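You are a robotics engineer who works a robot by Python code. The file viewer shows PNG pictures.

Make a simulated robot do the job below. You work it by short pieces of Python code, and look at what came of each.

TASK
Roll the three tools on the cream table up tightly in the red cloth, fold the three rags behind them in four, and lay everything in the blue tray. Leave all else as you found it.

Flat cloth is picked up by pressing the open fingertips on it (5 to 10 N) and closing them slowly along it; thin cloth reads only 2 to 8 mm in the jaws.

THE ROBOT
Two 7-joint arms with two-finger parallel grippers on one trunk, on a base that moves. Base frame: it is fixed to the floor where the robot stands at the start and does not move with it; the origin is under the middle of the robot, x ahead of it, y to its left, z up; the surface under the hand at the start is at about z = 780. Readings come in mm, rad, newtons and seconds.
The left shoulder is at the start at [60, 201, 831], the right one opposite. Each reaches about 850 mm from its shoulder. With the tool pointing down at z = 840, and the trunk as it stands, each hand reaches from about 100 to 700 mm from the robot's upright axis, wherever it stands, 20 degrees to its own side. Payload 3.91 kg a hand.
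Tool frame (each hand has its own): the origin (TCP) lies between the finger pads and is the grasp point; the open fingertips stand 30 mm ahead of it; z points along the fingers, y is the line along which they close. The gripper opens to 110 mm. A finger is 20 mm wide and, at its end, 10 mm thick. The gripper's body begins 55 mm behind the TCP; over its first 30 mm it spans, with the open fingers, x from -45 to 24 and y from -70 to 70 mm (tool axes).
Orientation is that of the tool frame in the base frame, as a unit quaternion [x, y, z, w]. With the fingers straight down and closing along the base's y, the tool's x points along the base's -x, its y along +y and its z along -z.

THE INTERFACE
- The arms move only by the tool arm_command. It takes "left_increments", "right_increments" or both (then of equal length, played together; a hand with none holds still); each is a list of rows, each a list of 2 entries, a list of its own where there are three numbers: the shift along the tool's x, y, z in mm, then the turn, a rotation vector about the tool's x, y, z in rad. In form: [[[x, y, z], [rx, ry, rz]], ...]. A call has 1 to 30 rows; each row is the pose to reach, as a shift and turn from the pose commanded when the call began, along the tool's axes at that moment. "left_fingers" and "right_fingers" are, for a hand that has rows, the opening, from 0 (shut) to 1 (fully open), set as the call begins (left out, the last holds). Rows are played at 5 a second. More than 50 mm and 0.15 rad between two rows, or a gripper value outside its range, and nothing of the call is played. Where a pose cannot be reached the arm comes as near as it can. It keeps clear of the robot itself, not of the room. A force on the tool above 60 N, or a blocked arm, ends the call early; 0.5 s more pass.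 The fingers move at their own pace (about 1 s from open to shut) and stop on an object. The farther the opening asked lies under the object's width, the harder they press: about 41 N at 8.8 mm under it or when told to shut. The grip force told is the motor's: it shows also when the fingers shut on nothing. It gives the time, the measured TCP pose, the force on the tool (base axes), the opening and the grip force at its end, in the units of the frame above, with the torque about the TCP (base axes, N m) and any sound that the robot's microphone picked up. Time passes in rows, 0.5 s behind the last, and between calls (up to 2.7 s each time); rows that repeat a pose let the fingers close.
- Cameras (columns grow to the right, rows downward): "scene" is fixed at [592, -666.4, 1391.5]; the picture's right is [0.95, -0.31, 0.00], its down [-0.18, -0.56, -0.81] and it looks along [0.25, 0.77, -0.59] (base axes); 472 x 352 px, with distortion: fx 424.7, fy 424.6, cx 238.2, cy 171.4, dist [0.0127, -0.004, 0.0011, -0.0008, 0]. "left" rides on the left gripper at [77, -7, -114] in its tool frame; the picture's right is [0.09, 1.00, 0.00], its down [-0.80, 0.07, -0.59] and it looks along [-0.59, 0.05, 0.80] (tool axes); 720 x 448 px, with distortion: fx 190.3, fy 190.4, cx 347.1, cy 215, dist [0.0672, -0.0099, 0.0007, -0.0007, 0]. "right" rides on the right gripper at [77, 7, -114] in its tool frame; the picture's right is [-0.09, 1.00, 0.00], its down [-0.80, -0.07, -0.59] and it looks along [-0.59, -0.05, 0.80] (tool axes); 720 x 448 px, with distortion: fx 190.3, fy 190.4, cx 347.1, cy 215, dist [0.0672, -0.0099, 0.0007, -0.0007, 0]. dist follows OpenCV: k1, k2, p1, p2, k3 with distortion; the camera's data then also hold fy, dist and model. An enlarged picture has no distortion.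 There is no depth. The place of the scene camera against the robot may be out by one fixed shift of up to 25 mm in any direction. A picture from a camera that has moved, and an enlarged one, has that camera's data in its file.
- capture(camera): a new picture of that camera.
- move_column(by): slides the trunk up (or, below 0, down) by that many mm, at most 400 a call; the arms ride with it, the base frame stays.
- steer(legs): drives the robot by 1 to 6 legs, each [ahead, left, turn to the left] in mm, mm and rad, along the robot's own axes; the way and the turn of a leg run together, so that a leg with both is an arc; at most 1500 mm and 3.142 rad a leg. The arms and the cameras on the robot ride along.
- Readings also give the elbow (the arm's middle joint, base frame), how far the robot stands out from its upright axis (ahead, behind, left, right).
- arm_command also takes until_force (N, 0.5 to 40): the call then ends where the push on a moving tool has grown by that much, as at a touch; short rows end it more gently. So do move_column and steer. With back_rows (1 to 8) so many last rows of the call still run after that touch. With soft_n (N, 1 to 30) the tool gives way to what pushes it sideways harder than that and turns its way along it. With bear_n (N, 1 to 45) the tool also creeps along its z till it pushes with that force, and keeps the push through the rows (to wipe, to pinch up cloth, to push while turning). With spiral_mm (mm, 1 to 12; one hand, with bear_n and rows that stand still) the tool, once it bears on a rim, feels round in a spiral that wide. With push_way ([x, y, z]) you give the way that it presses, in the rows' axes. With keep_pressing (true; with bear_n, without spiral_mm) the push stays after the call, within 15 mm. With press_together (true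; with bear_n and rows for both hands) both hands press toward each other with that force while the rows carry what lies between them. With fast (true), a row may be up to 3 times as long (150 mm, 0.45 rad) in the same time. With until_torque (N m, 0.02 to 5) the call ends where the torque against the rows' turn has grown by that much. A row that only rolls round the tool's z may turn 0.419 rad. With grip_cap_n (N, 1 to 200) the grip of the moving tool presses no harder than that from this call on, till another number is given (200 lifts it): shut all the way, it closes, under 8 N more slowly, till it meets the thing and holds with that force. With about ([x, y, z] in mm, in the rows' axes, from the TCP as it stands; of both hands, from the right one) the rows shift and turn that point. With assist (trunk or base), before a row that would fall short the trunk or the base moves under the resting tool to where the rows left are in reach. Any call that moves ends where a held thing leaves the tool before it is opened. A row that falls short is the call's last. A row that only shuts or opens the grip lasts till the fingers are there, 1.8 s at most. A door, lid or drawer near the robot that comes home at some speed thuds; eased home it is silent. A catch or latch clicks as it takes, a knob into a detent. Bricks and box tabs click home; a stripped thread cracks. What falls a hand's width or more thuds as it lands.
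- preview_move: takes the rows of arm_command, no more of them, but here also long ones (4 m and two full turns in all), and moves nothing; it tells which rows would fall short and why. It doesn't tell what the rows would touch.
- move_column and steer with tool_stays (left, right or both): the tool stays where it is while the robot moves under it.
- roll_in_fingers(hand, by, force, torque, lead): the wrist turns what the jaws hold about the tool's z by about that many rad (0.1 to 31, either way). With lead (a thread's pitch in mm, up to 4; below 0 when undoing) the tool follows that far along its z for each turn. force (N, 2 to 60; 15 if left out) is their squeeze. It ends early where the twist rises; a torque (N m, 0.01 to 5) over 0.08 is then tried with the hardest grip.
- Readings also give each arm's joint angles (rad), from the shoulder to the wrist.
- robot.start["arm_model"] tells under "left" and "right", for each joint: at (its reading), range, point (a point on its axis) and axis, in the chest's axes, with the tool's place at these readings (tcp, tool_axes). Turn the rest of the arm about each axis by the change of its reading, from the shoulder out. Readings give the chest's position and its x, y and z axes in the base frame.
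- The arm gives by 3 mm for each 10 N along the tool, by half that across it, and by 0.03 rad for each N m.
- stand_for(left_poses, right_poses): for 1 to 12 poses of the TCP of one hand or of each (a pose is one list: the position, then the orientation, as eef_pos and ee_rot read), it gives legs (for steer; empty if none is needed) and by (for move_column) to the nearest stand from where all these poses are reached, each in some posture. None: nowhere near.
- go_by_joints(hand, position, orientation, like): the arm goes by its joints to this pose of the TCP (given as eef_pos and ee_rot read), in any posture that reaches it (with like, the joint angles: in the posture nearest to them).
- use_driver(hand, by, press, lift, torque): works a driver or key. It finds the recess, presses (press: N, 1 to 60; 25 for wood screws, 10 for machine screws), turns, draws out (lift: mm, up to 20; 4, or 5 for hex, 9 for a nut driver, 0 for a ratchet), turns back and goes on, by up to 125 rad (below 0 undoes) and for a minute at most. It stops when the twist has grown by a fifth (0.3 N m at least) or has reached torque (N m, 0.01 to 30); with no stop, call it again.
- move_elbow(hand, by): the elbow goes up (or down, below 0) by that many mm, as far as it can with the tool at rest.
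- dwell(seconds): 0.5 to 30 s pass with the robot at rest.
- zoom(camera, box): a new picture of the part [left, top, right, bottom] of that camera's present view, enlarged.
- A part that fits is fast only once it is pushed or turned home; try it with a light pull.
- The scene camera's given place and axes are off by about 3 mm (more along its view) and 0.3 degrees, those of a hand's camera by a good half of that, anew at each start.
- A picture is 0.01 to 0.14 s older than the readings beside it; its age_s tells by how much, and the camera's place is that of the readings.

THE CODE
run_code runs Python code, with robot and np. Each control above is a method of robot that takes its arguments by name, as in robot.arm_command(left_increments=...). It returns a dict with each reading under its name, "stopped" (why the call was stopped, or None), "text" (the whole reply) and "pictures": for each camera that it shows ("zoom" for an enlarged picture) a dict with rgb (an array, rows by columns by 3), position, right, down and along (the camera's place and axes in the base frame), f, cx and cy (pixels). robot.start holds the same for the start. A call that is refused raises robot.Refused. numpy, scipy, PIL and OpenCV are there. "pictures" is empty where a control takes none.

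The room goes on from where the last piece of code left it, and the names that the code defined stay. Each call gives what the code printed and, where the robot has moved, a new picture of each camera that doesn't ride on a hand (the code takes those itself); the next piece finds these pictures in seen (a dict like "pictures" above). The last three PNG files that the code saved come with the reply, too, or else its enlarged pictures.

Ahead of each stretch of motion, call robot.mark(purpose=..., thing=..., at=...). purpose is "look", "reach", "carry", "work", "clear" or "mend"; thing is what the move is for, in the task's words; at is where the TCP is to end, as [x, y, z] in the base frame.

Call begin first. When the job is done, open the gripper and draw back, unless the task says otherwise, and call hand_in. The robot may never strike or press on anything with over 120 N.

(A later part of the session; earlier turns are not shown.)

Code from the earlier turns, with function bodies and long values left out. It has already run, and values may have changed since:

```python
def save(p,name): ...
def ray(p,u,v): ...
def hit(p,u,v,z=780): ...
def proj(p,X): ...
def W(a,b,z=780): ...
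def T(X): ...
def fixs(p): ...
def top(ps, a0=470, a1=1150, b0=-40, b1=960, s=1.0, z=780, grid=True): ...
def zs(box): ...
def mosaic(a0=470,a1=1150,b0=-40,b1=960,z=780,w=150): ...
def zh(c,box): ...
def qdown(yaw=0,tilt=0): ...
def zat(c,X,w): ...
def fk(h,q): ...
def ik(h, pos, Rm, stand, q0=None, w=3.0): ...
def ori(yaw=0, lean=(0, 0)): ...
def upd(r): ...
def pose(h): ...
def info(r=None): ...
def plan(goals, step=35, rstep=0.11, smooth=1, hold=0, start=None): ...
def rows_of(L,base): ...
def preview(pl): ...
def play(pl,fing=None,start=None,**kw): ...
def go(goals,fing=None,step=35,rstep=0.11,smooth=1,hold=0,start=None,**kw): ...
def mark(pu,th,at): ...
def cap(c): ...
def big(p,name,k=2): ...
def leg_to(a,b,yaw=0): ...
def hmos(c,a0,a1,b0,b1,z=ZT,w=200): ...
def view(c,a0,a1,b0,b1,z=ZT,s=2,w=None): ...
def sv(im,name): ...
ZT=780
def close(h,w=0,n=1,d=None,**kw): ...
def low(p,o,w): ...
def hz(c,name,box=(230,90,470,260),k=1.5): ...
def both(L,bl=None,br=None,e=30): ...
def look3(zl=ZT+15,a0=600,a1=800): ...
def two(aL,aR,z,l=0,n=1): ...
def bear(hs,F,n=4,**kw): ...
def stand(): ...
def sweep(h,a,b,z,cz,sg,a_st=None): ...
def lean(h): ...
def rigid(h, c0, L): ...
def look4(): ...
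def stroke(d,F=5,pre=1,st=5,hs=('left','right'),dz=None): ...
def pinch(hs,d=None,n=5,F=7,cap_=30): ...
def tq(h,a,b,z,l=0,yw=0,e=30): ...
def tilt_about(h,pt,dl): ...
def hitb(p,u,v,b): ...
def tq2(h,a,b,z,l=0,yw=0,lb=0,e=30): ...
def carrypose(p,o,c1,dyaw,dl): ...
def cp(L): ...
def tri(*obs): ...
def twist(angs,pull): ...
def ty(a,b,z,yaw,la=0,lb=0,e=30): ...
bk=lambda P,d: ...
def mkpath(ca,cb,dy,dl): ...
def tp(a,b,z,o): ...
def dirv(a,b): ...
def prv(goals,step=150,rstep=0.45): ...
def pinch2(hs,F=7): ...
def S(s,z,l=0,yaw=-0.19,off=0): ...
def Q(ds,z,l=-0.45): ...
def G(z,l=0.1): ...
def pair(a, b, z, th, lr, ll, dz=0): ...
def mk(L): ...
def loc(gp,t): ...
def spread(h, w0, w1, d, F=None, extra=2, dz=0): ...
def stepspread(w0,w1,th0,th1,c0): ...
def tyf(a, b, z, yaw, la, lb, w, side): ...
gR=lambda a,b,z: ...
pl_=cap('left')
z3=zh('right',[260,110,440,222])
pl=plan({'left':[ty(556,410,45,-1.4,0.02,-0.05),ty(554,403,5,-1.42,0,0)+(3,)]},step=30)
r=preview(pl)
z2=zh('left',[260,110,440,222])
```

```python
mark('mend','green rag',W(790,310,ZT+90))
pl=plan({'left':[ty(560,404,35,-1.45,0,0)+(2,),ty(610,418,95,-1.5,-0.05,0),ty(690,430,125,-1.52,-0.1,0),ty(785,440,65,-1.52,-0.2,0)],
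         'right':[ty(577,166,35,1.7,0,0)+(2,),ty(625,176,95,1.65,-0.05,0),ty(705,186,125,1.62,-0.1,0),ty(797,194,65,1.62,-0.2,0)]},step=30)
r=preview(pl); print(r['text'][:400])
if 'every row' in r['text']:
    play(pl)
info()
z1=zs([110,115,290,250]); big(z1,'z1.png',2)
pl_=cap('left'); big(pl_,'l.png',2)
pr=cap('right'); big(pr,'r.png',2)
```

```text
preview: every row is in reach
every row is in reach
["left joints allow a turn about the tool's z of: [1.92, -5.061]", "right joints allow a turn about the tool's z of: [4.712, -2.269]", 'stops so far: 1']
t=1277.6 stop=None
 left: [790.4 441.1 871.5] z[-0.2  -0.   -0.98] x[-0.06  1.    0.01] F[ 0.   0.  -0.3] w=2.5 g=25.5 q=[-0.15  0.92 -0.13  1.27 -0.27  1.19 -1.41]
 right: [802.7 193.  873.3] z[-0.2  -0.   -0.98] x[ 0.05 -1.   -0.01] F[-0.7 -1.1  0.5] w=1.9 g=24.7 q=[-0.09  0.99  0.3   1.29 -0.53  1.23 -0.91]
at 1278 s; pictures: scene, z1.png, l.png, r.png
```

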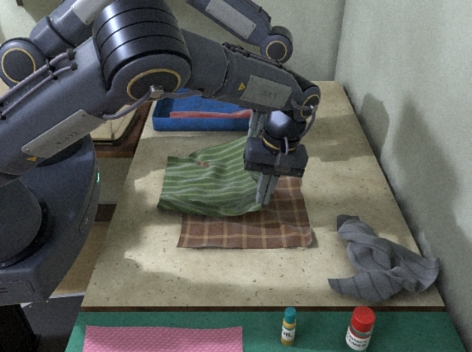

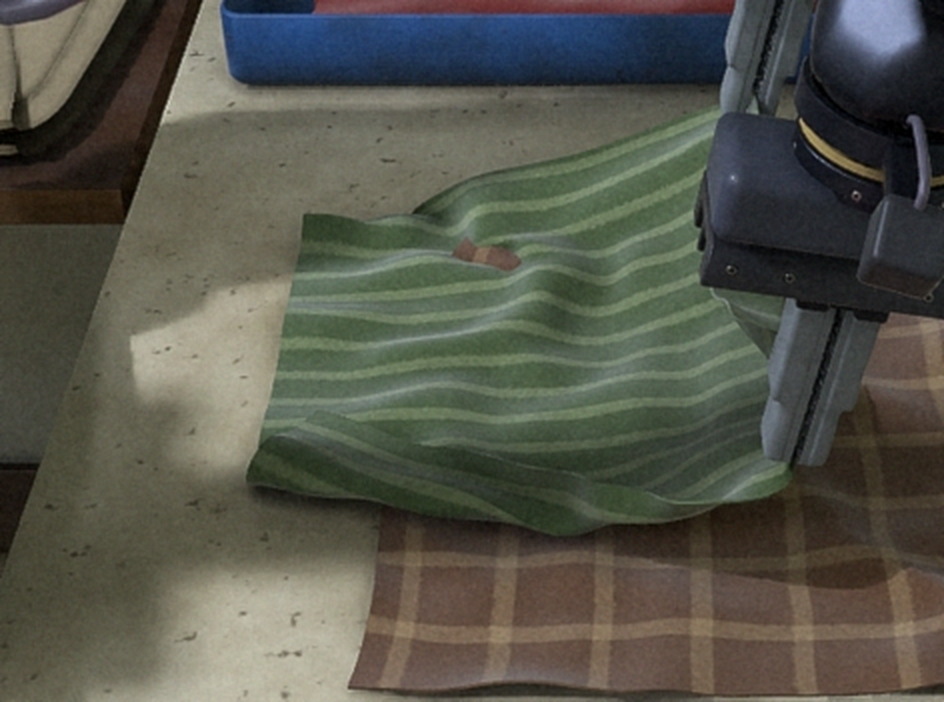

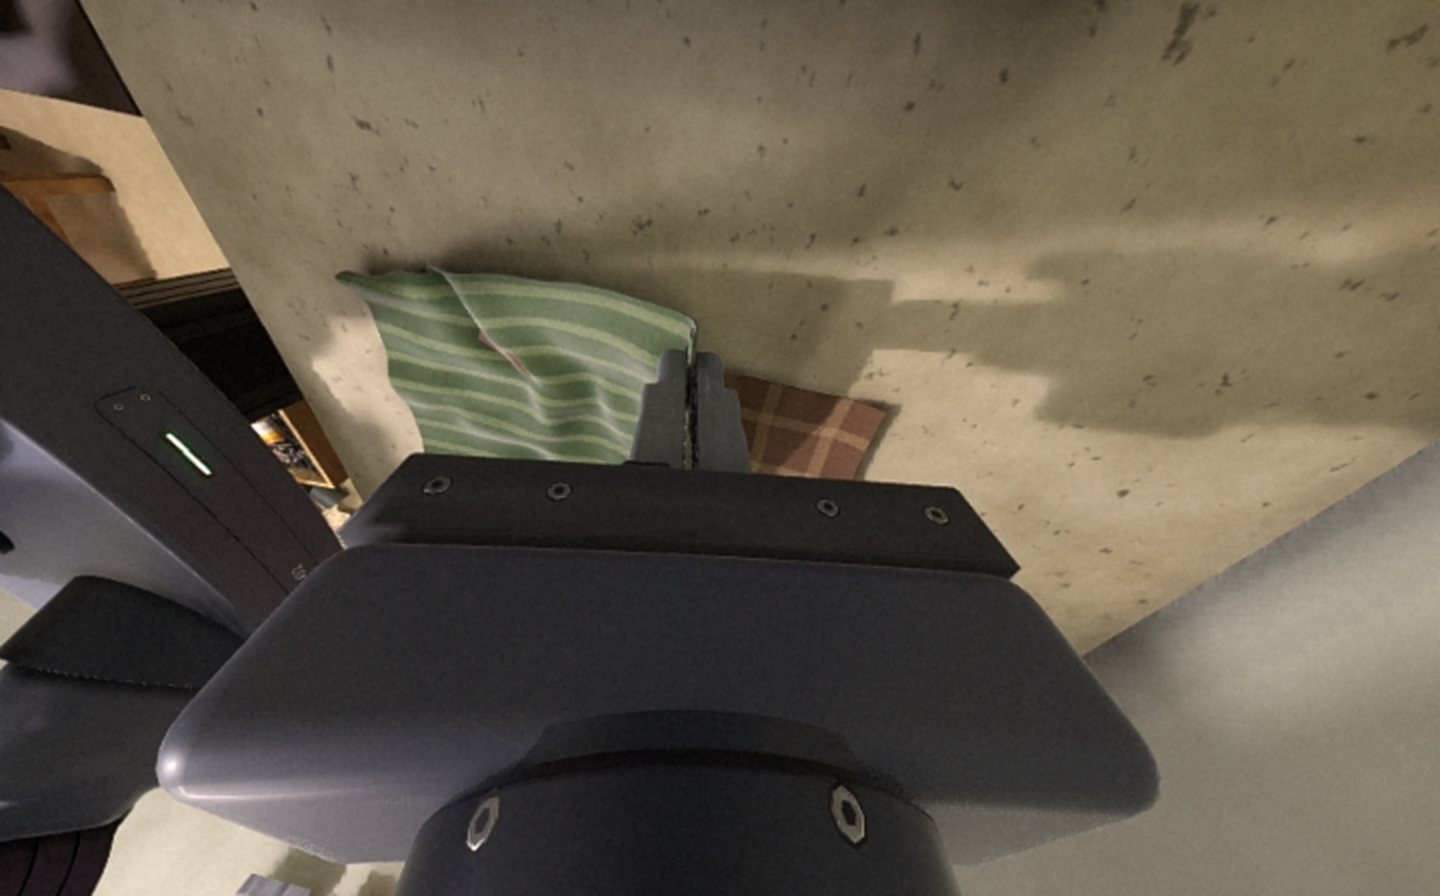

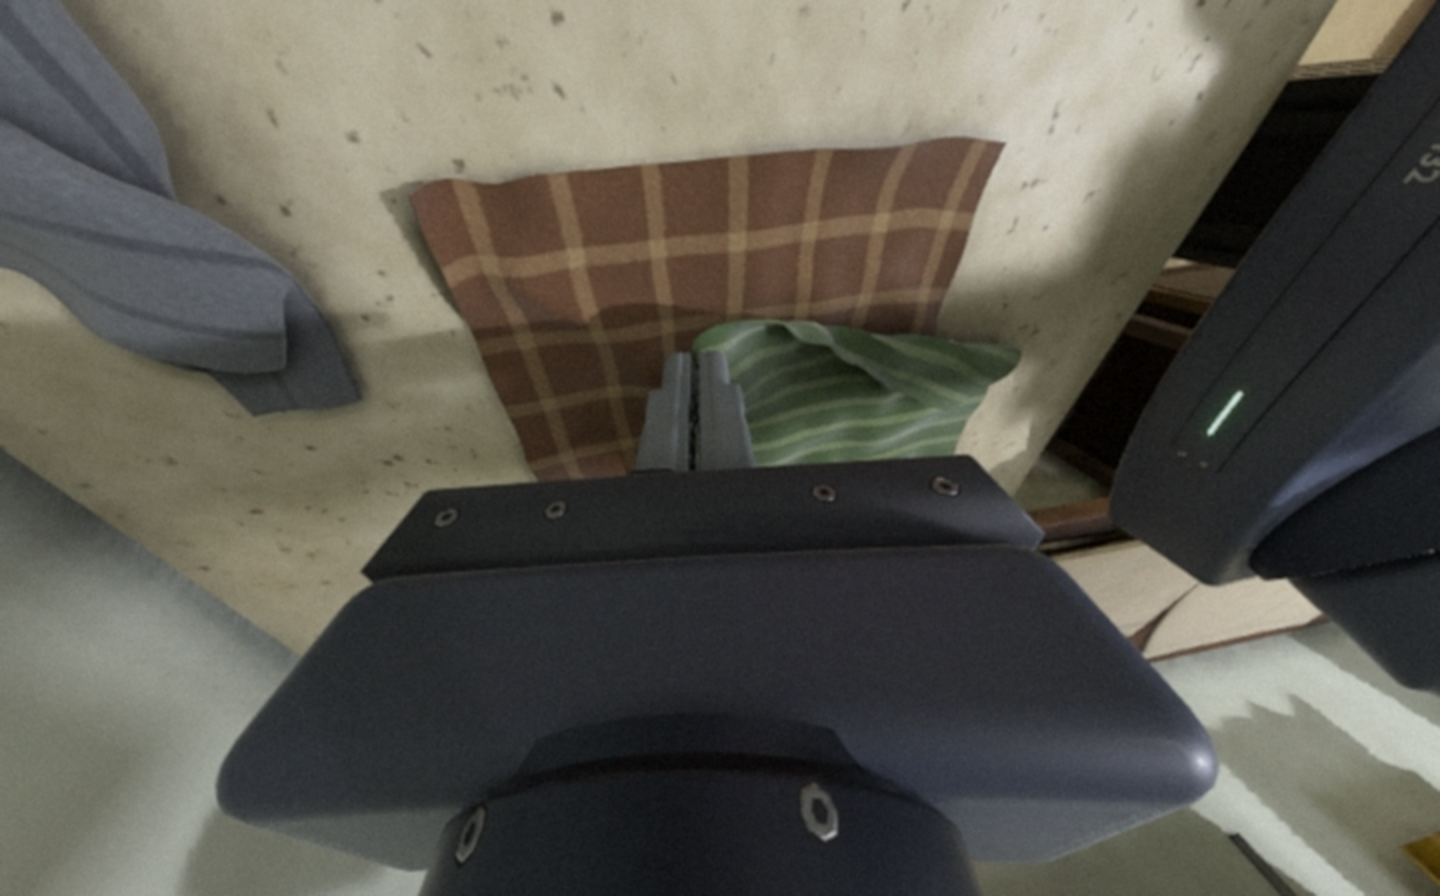

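```python
z1=zs([178,148,238,193]); big(z1,'z1.png',2.5)
z2=zh('left',[195,125,305,194]); big(z2,'z2.png',2)
sv(view('scene',500,920,90,520,z=ZT+5,s=2.2),'top.png')
```

```text
at 1278 s; pictures: z1.png, z2.png, top.png
```

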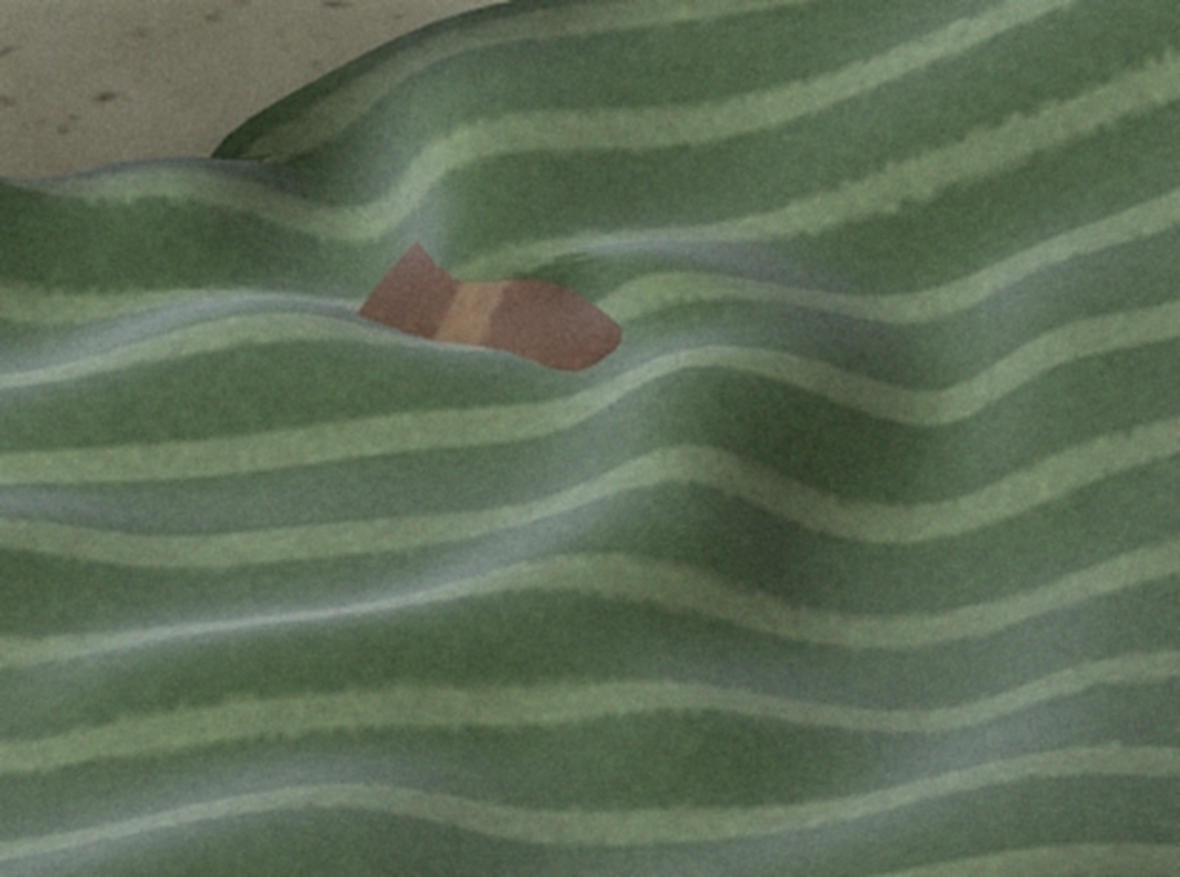

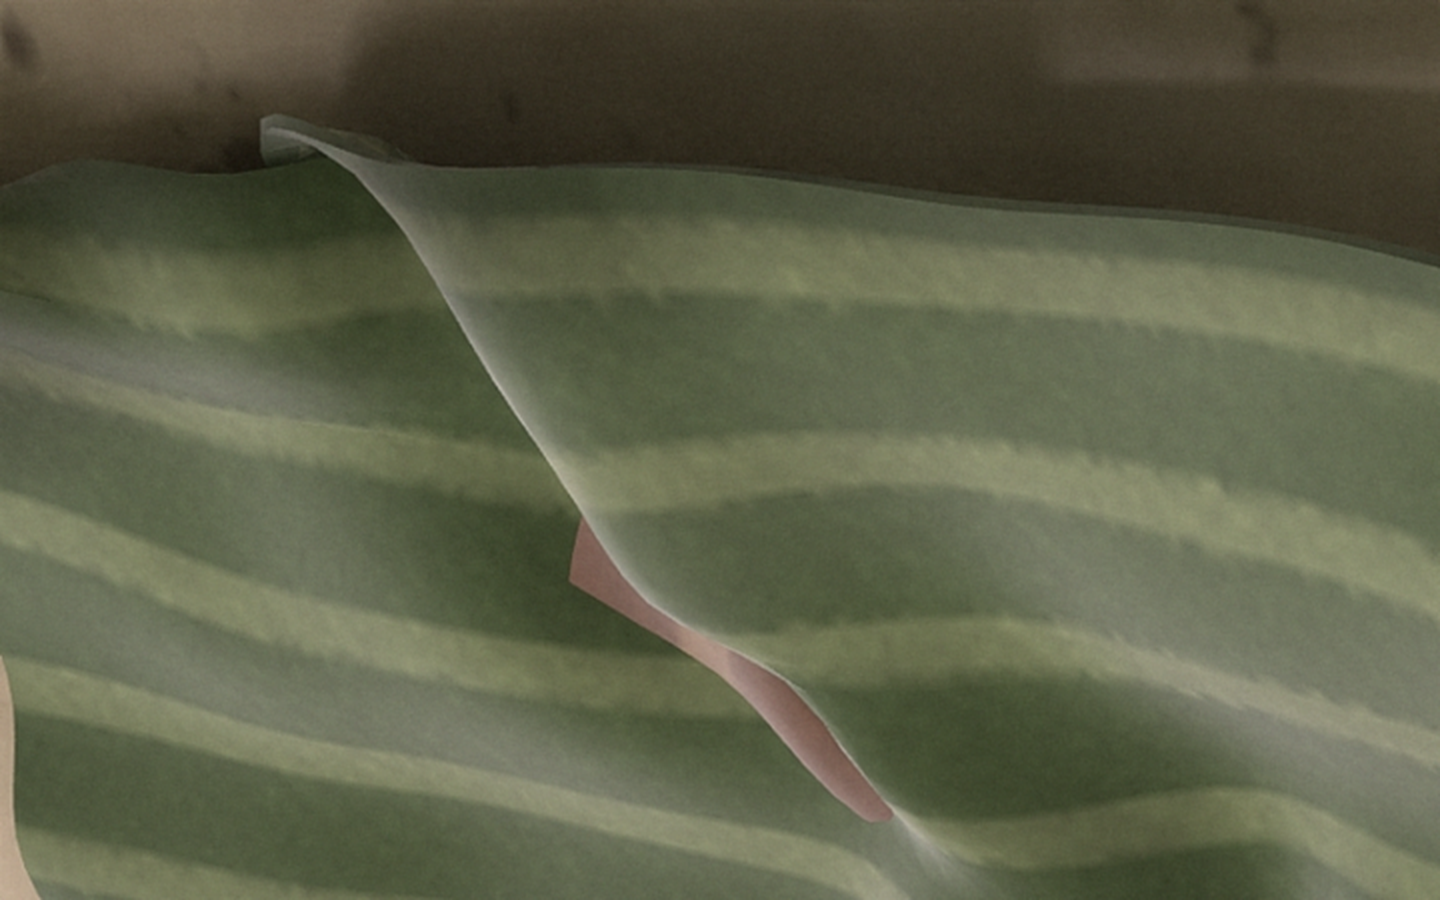

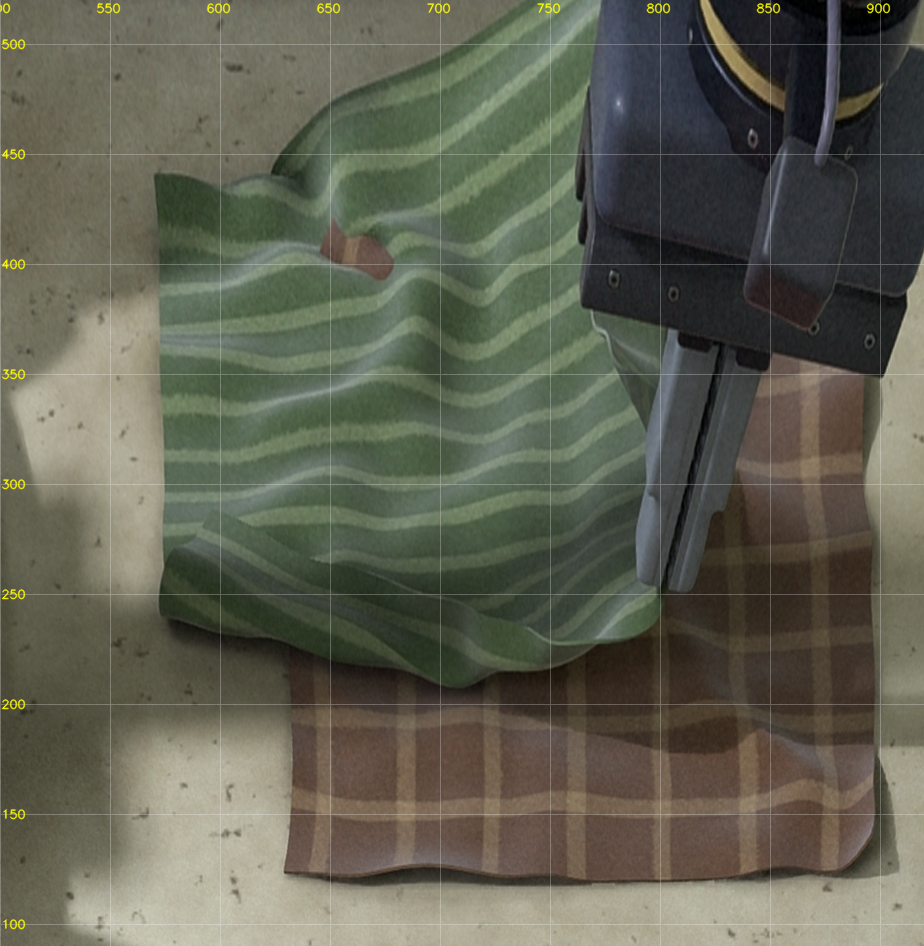

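```python
mark('mend','green rag',W(815,442,ZT+42))
pl=plan({'left':[ty(812,442,12,-1.55,-0.2,0)+(3,)],'right':[ty(815,192,30,1.6,-0.2,0)+(3,)]},step=30)
r=preview(pl); print(r['text'][:400])
if 'every row' in r['text']:
    play(pl)
    pl=plan({'left':[ty(814,442,12,-1.55,-0.2,0)+(2,),ty(838,442,18,-1.55,-0.2,0)+(2,),ty(835,442,70,-1.55,-0.1,0),ty(700,400,110,-1.0,0.05,-0.1),ty(600,320,90,-0.4,0.05,-0.1)]},step=45,rstep=0.13)
    r=preview(pl); print(r['text'][:400])
    if 'every row' in r['text']:
        play(pl,fing={'left':30})
info()
z1=zs([130,125,280,237]); big(z1,'z1.png',2)
pl_=cap('left'); big(pl_,'l.png',2)
sv(view('left',500,760,130,520,z=ZT+5,s=2.4),'lt.png')
```

```text
preview: every row is in reach
every row is in reach
["left joints allow a turn about the tool's z of: [1.745, -5.061]", "right joints allow a turn about the tool's z of: [4.712, -2.269]", 'stops so far: 1']
preview: every row is in reach
every row is in reach
["left joints allow a turn about the tool's z of: [3.84, -4.189]", 'stops so far: 1']
t=1283.8 stop=None
 left: [598.4 322.3 901. ] z[ 0.05 -0.1  -0.99] x[-0.92  0.38 -0.08] F[0.2 0.1 0.1] w=29.6 g=0.0 q=[-0.78  0.48 -0.44  2.21 -0.09  0.54 -0.06]
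 right: [820.6 192.4 839.5] z[-0.2  -0.   -0.98] x[ 0.03 -1.   -0.01] F[-0.5 -0.9  0.3] w=1.9 g=25.1 q=[-0.07  1.09  0.27  1.21 -0.54  1.21 -0.93]
at 1284 s; pictures: scene, z1.png, l.png, lt.png
```

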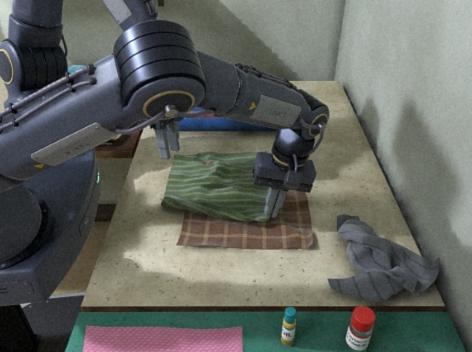

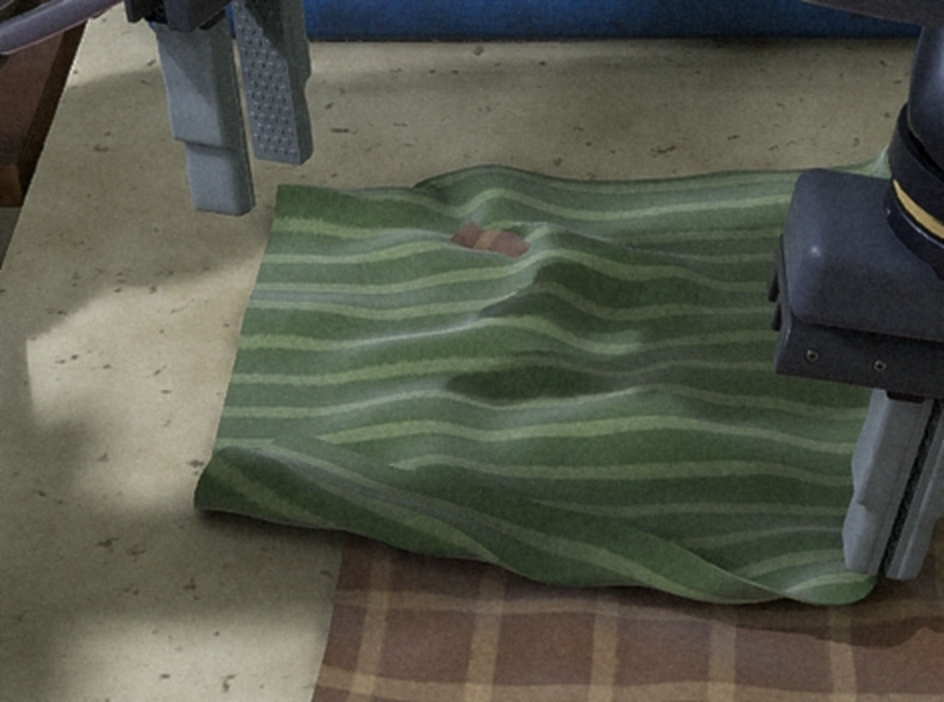

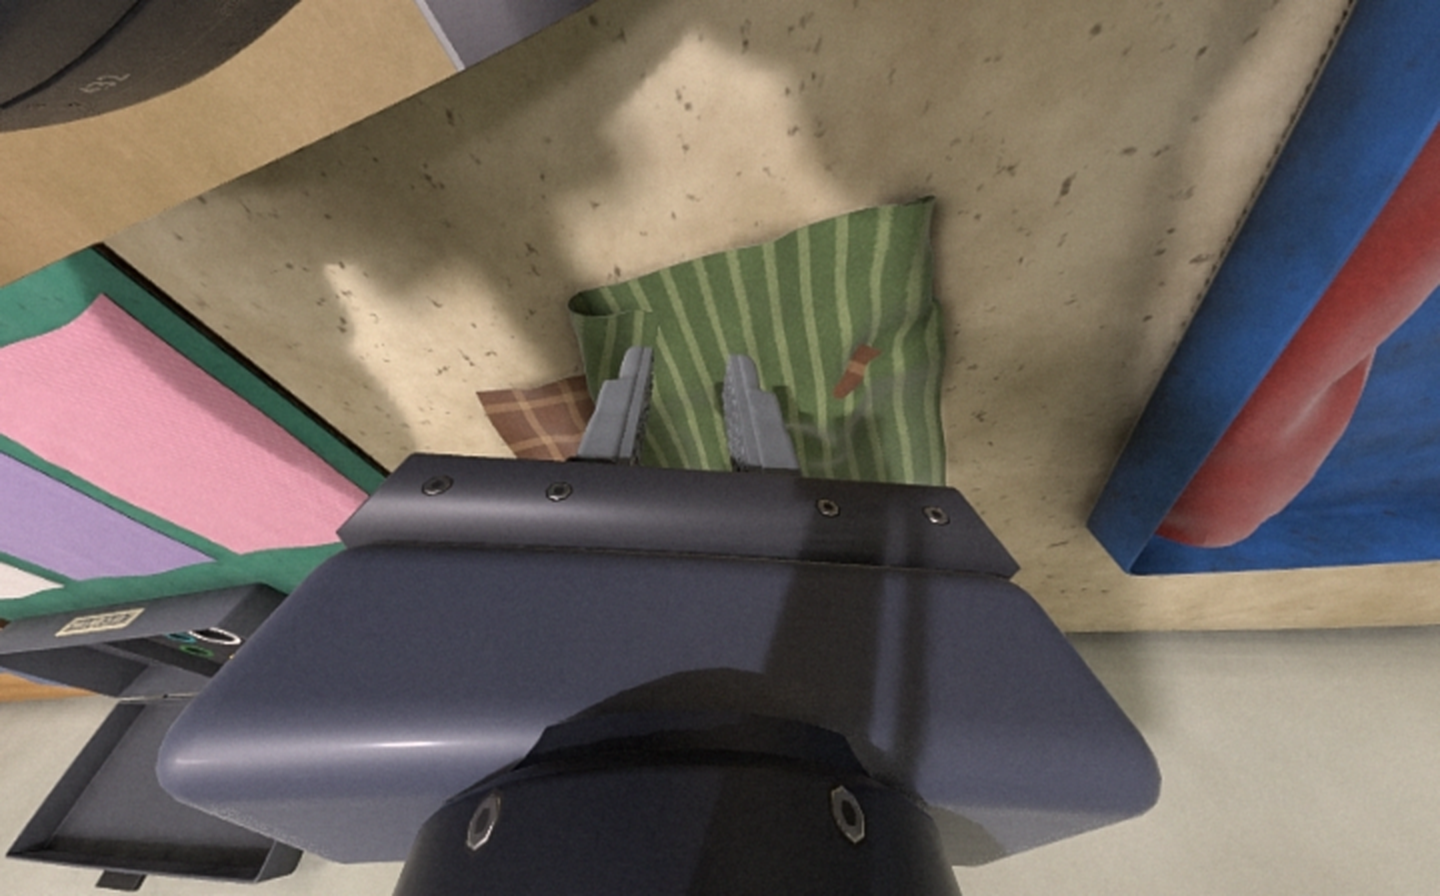

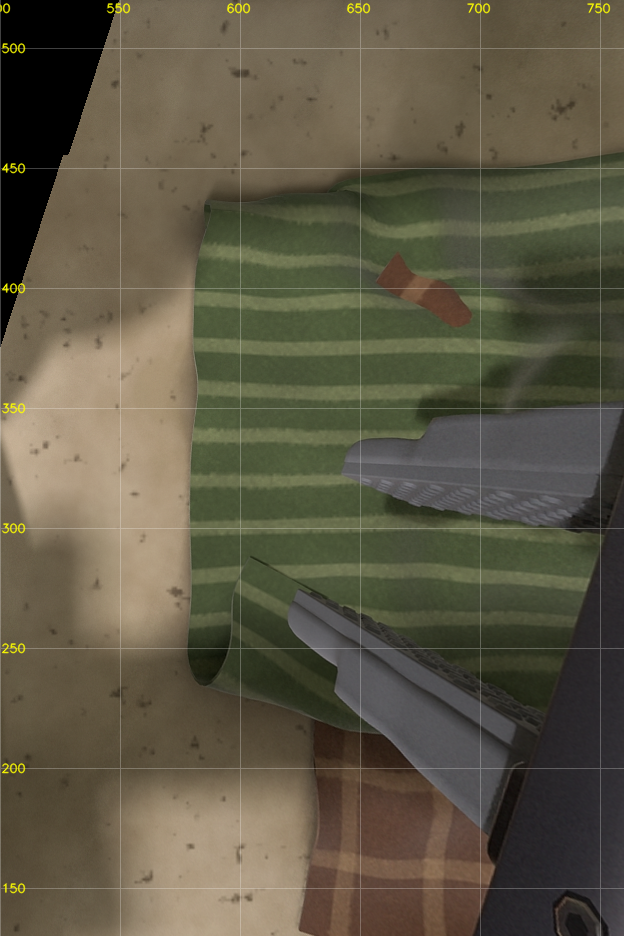

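```python
mark('mend','green rag',W(607,268,ZT+36))
pl=plan({'left':[ty(606,275,50,-1.45,0.02,-0.03),ty(607,268,28,-1.68,0,0),ty(607,268,6.5,-1.68,0,0)+(2,)]},step=30,rstep=0.14)
r=preview(pl); print(r['text'][:400])
if 'every row' in r['text']:
    play(pl,fing={'left':42})
    close('left',0,n=5,grip_cap_n=20)
info()
z2=zh('left',[260,110,440,222]); big(z2,'z2.png',2)
z1=zs([140,165,220,225]); big(z1,'z1.png',2)
```

```text
preview: every row is in reach
every row is in reach
["left joints allow a turn about the tool's z of: [2.793, -5.236]", 'stops so far: 1']
t=1290.4 stop=None
 left: [607.3 267.  816.4] z[-0.01 -0.   -1.  ] x[ 0.11  0.99 -0.  ] F[0.1 0.3 0. ] w=1.5 g=22.4 q=[-0.62  0.84 -0.12  2.08 -0.48  0.46 -0.82]
 right: [820.6 192.3 839.5] z[-0.2  -0.   -0.98] x[ 0.03 -1.   -0.01] F[-0.3 -1.   0.2] w=2.1 g=24.4 q=[-0.07  1.09  0.27  1.21 -0.54  1.21 -0.93]
at 1290 s; pictures: scene, z2.png, z1.png
```

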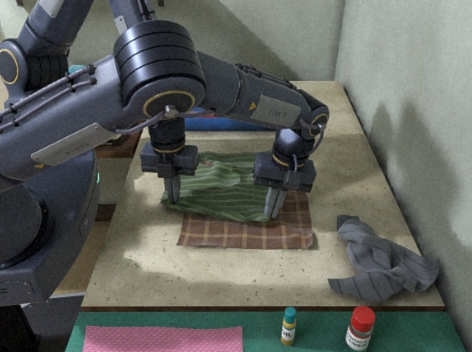

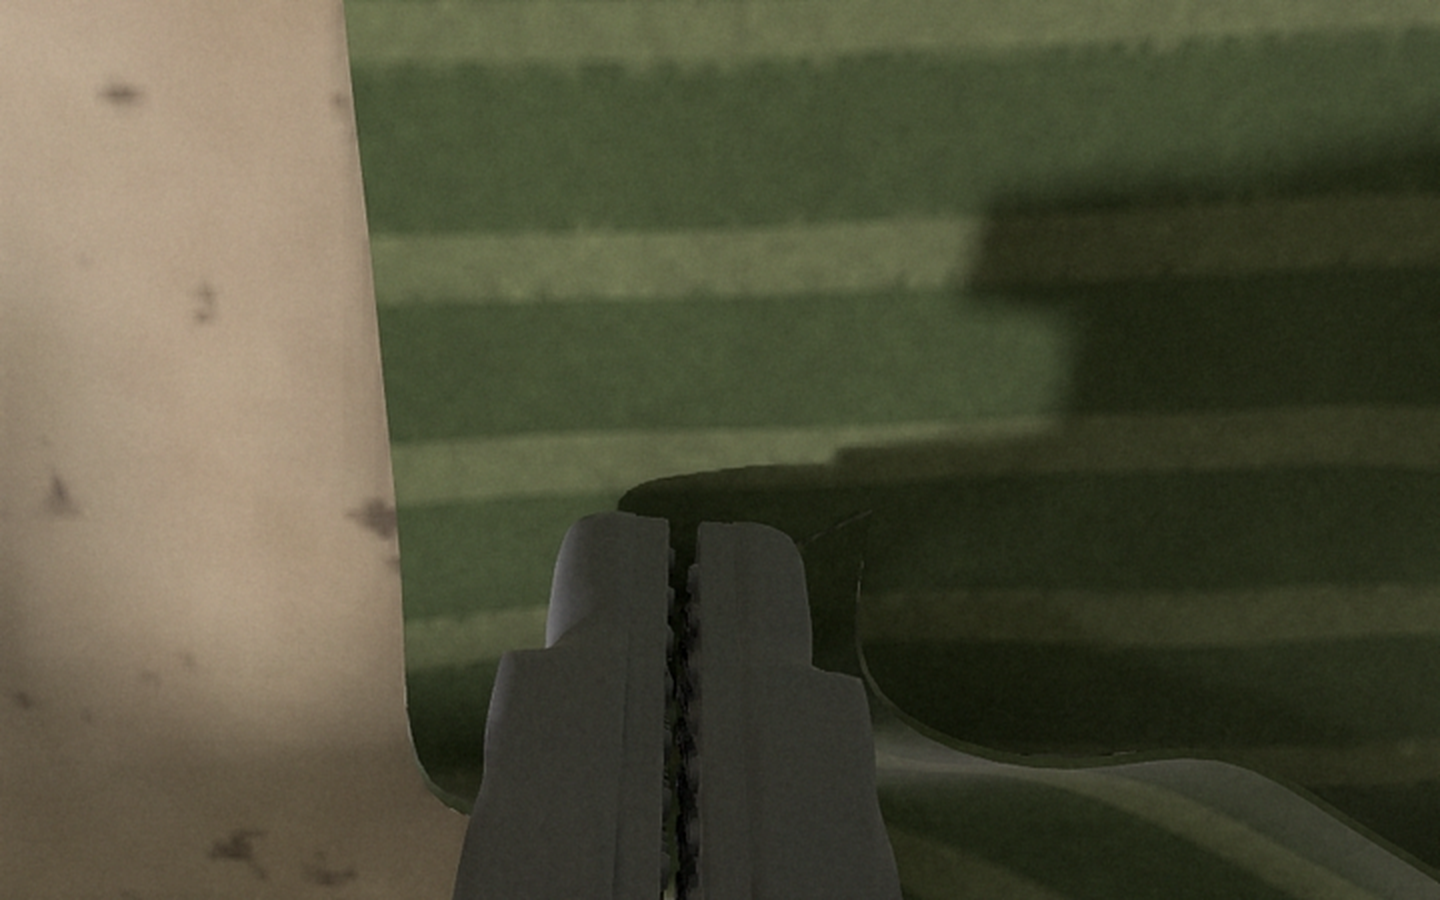

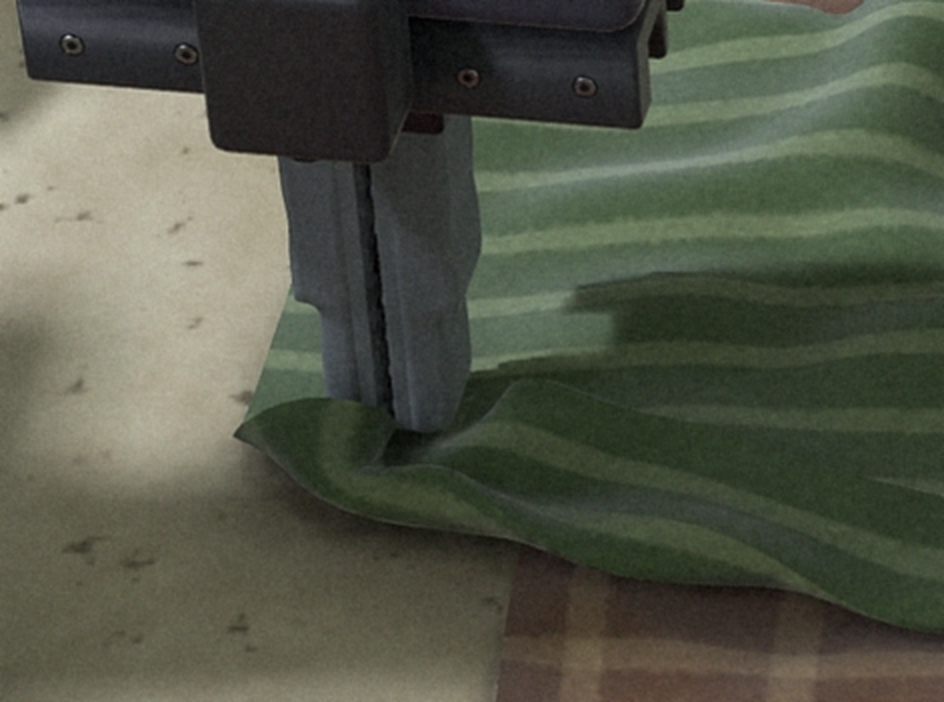

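```python
pl=plan({'left':[ty(603,258,30,-1.66,0,0.1)+(2,),ty(596,225,42,-1.6,0,0.35),ty(592,183,20,-1.55,0,0.6)]},step=20,rstep=0.12)
r=preview(pl); print(r['text'][:400])
if 'every row' in r['text']:
    play(pl)
    pl=plan({'left':[ty(592,181,20,-1.55,0,0.6)+(2,),ty(586,160,32,-1.55,0,0.55)+(2,),ty(585,190,85,-1.55,0,0.35),ty(595,370,90,-1.55,0.02,0.0)]},step=45,rstep=0.12)
    r=preview(pl); print(r['text'][:400])
    if 'every row' in r['text']:
        play(pl,fing={'left':30})
info()
z1=zs([130,125,280,237]); big(z1,'z1.png',2)
pl_=cap('left'); big(pl_,'l.png',2)
sv(view('scene',500,920,90,520,z=ZT+5,s=2.2),'top.png')
```

```text
preview: every row is in reach
every row is in reach
["left joints allow a turn about the tool's z of: [3.142, -1.396]", 'stops so far: 1']
preview: every row is in reach
every row is in reach
["left joints allow a turn about the tool's z of: [2.269, -5.411]", 'stops so far: 1']
t=1297.1 stop=None
 left: [594.1 371.  900.2] z[ 0.02  0.   -1.  ] x[-0.02  1.    0.  ] F[ 0.4  0.2 -0.1] w=29.4 g=0.1 q=[-0.54  0.42 -0.26  2.22 -0.41  0.64 -1.03]
 right: [820.6 192.5 839.5] z[-0.2  -0.   -0.98] x[ 0.03 -1.   -0.01] F[-0.3 -0.9  0.5] w=2.1 g=25.2 q=[-0.07  1.09  0.27  1.21 -0.54  1.21 -0.93]
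at 1297 s; pictures: scene, z1.png, l.png, top.png
```

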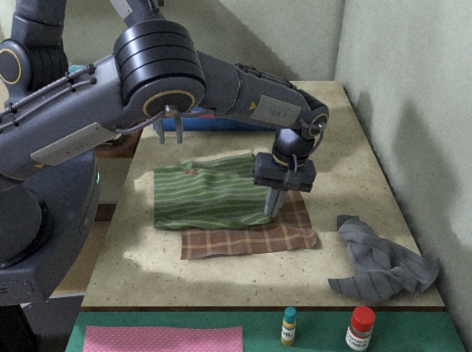

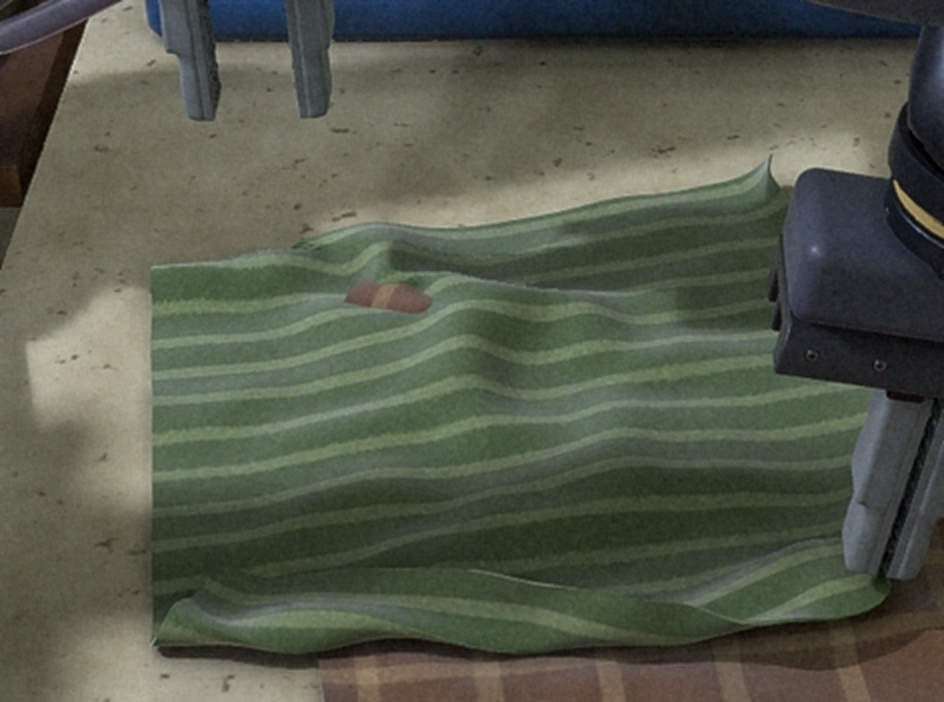

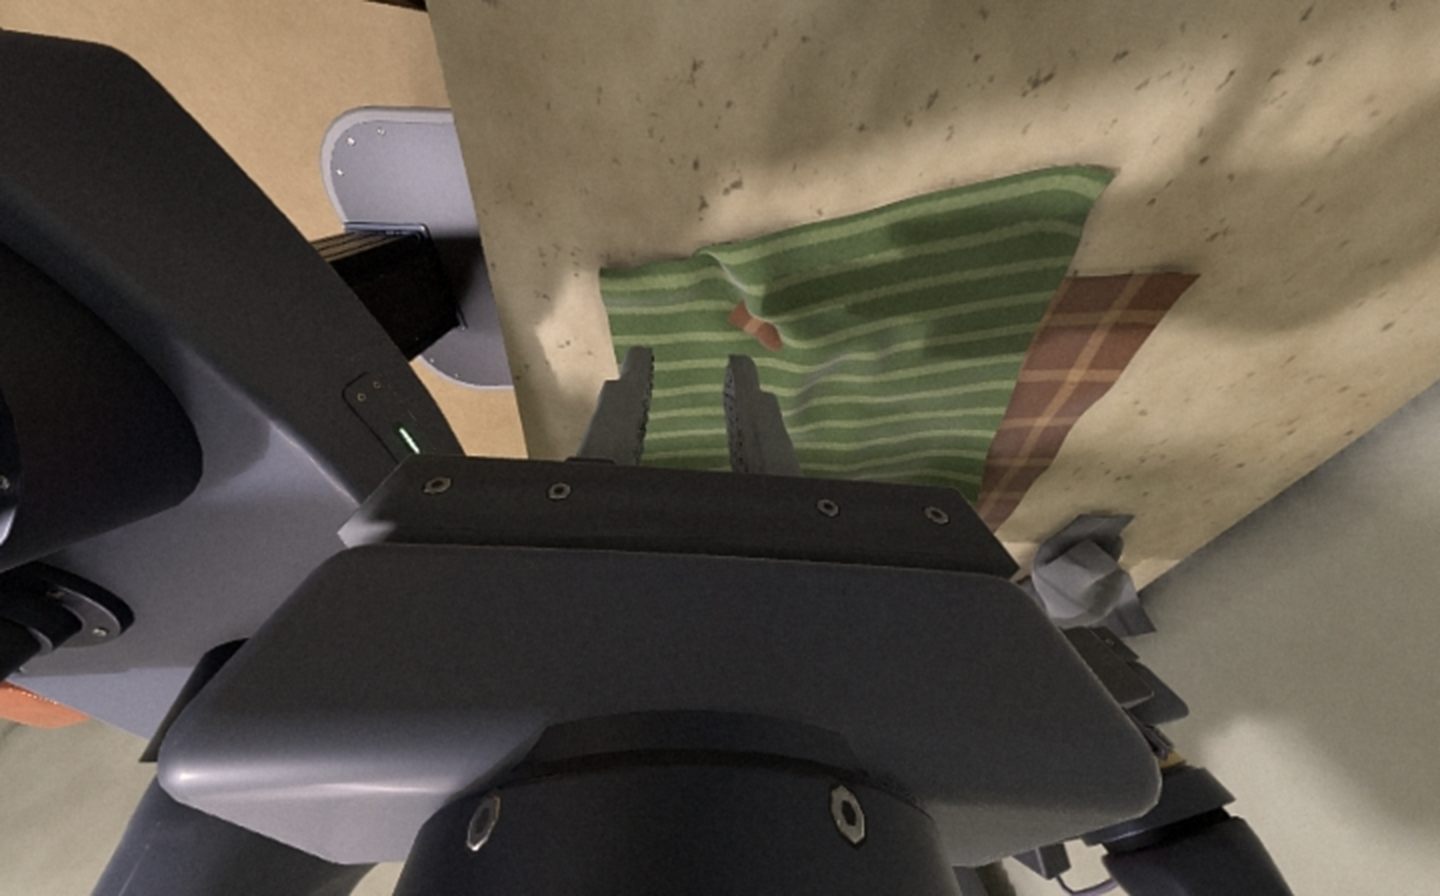

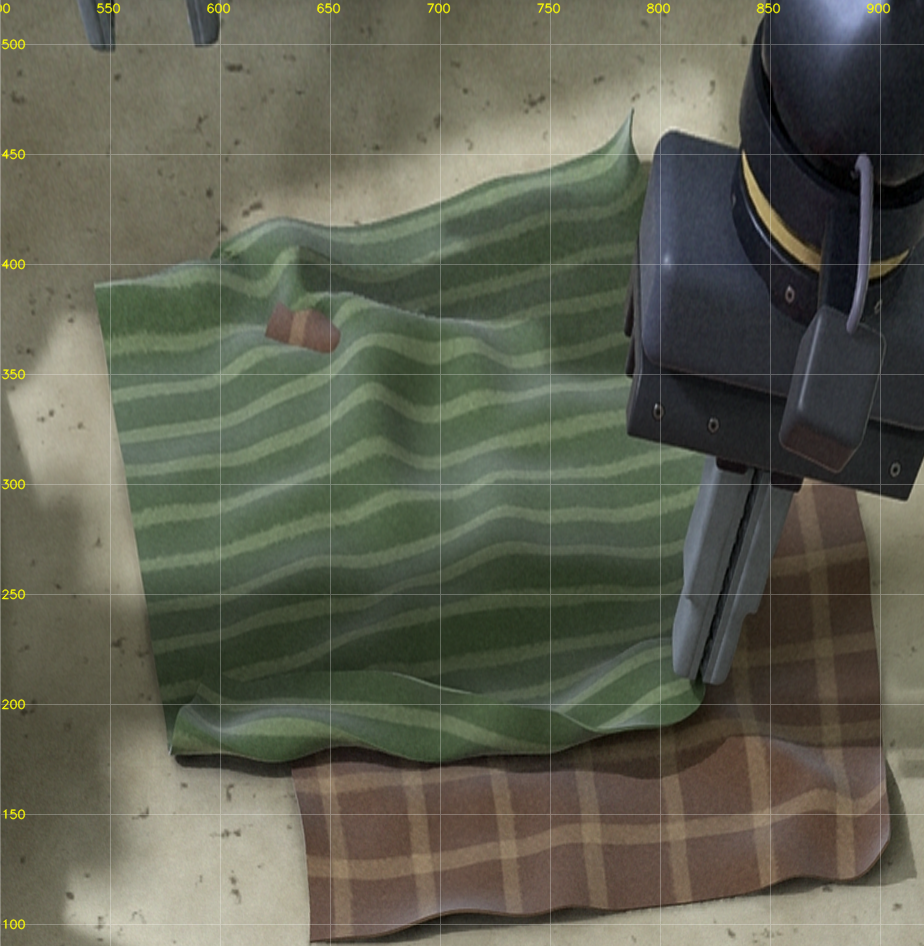

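```python
mark('mend','green rag',W(590,200,ZT+90))
go({'right':[ty(813,190,16,1.6,-0.1,0)+(2,)]})
pl=plan({'right':[ty(813,190,16,1.6,-0.1,0)+(3,),ty(812,188,70,1.6,-0.05,0)+(2,),ty(700,170,85,1.6,0,0.1),ty(598,185,65,1.6,0,0.15)],
         'left':[ty(592,372,90,-1.55,0.02,0)+(3,),ty(585,385,85,-1.5,0.02,-0.1)+(2,),ty(575,400,75,-1.45,0.02,-0.2),ty(565,405,60,-1.42,0.02,-0.3)]},step=45)
r=preview(pl); print(r['text'][:400])
if 'every row' in r['text']:
    play(pl,fing={'right':26})
info()
z2=zh('left',[260,110,440,222]); big(z2,'z2.png',2)
z3=zh('right',[260,100,440,212]); big(z3,'z3.png',2)
z1=zs([140,135,300,255]); big(z1,'z1.png',2)
```

```text
["right joints allow a turn about the tool's z of: [4.712, -2.443]", 'stops so far: 1']
preview: every row is in reach
every row is in reach
["left joints allow a turn about the tool's z of: [2.443, -5.76]", "right joints allow a turn about the tool's z of: [5.061, -2.967]", 'stops so far: 1']
t=1302.3 stop=None
 left: [564.6 412.9 868.5] z[ 0.02 -0.29 -0.96] x[-0.15  0.95 -0.29] F[0.3 0.2 0. ] w=29.4 g=0.1 q=[ 0.    0.36 -0.1   2.33 -0.04  0.46 -1.59]
 right: [598.4 181.2 875.5] z[-0.01  0.15 -0.99] x[ 0.03 -0.99 -0.15] F[ 0.1 -0.3  0.7] w=25.8 g=0.0 q=[-0.22  0.55  0.24  2.24 -0.66  0.53 -0.44]
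at 1302 s; pictures: scene, z2.png, z3.png, z1.png
```

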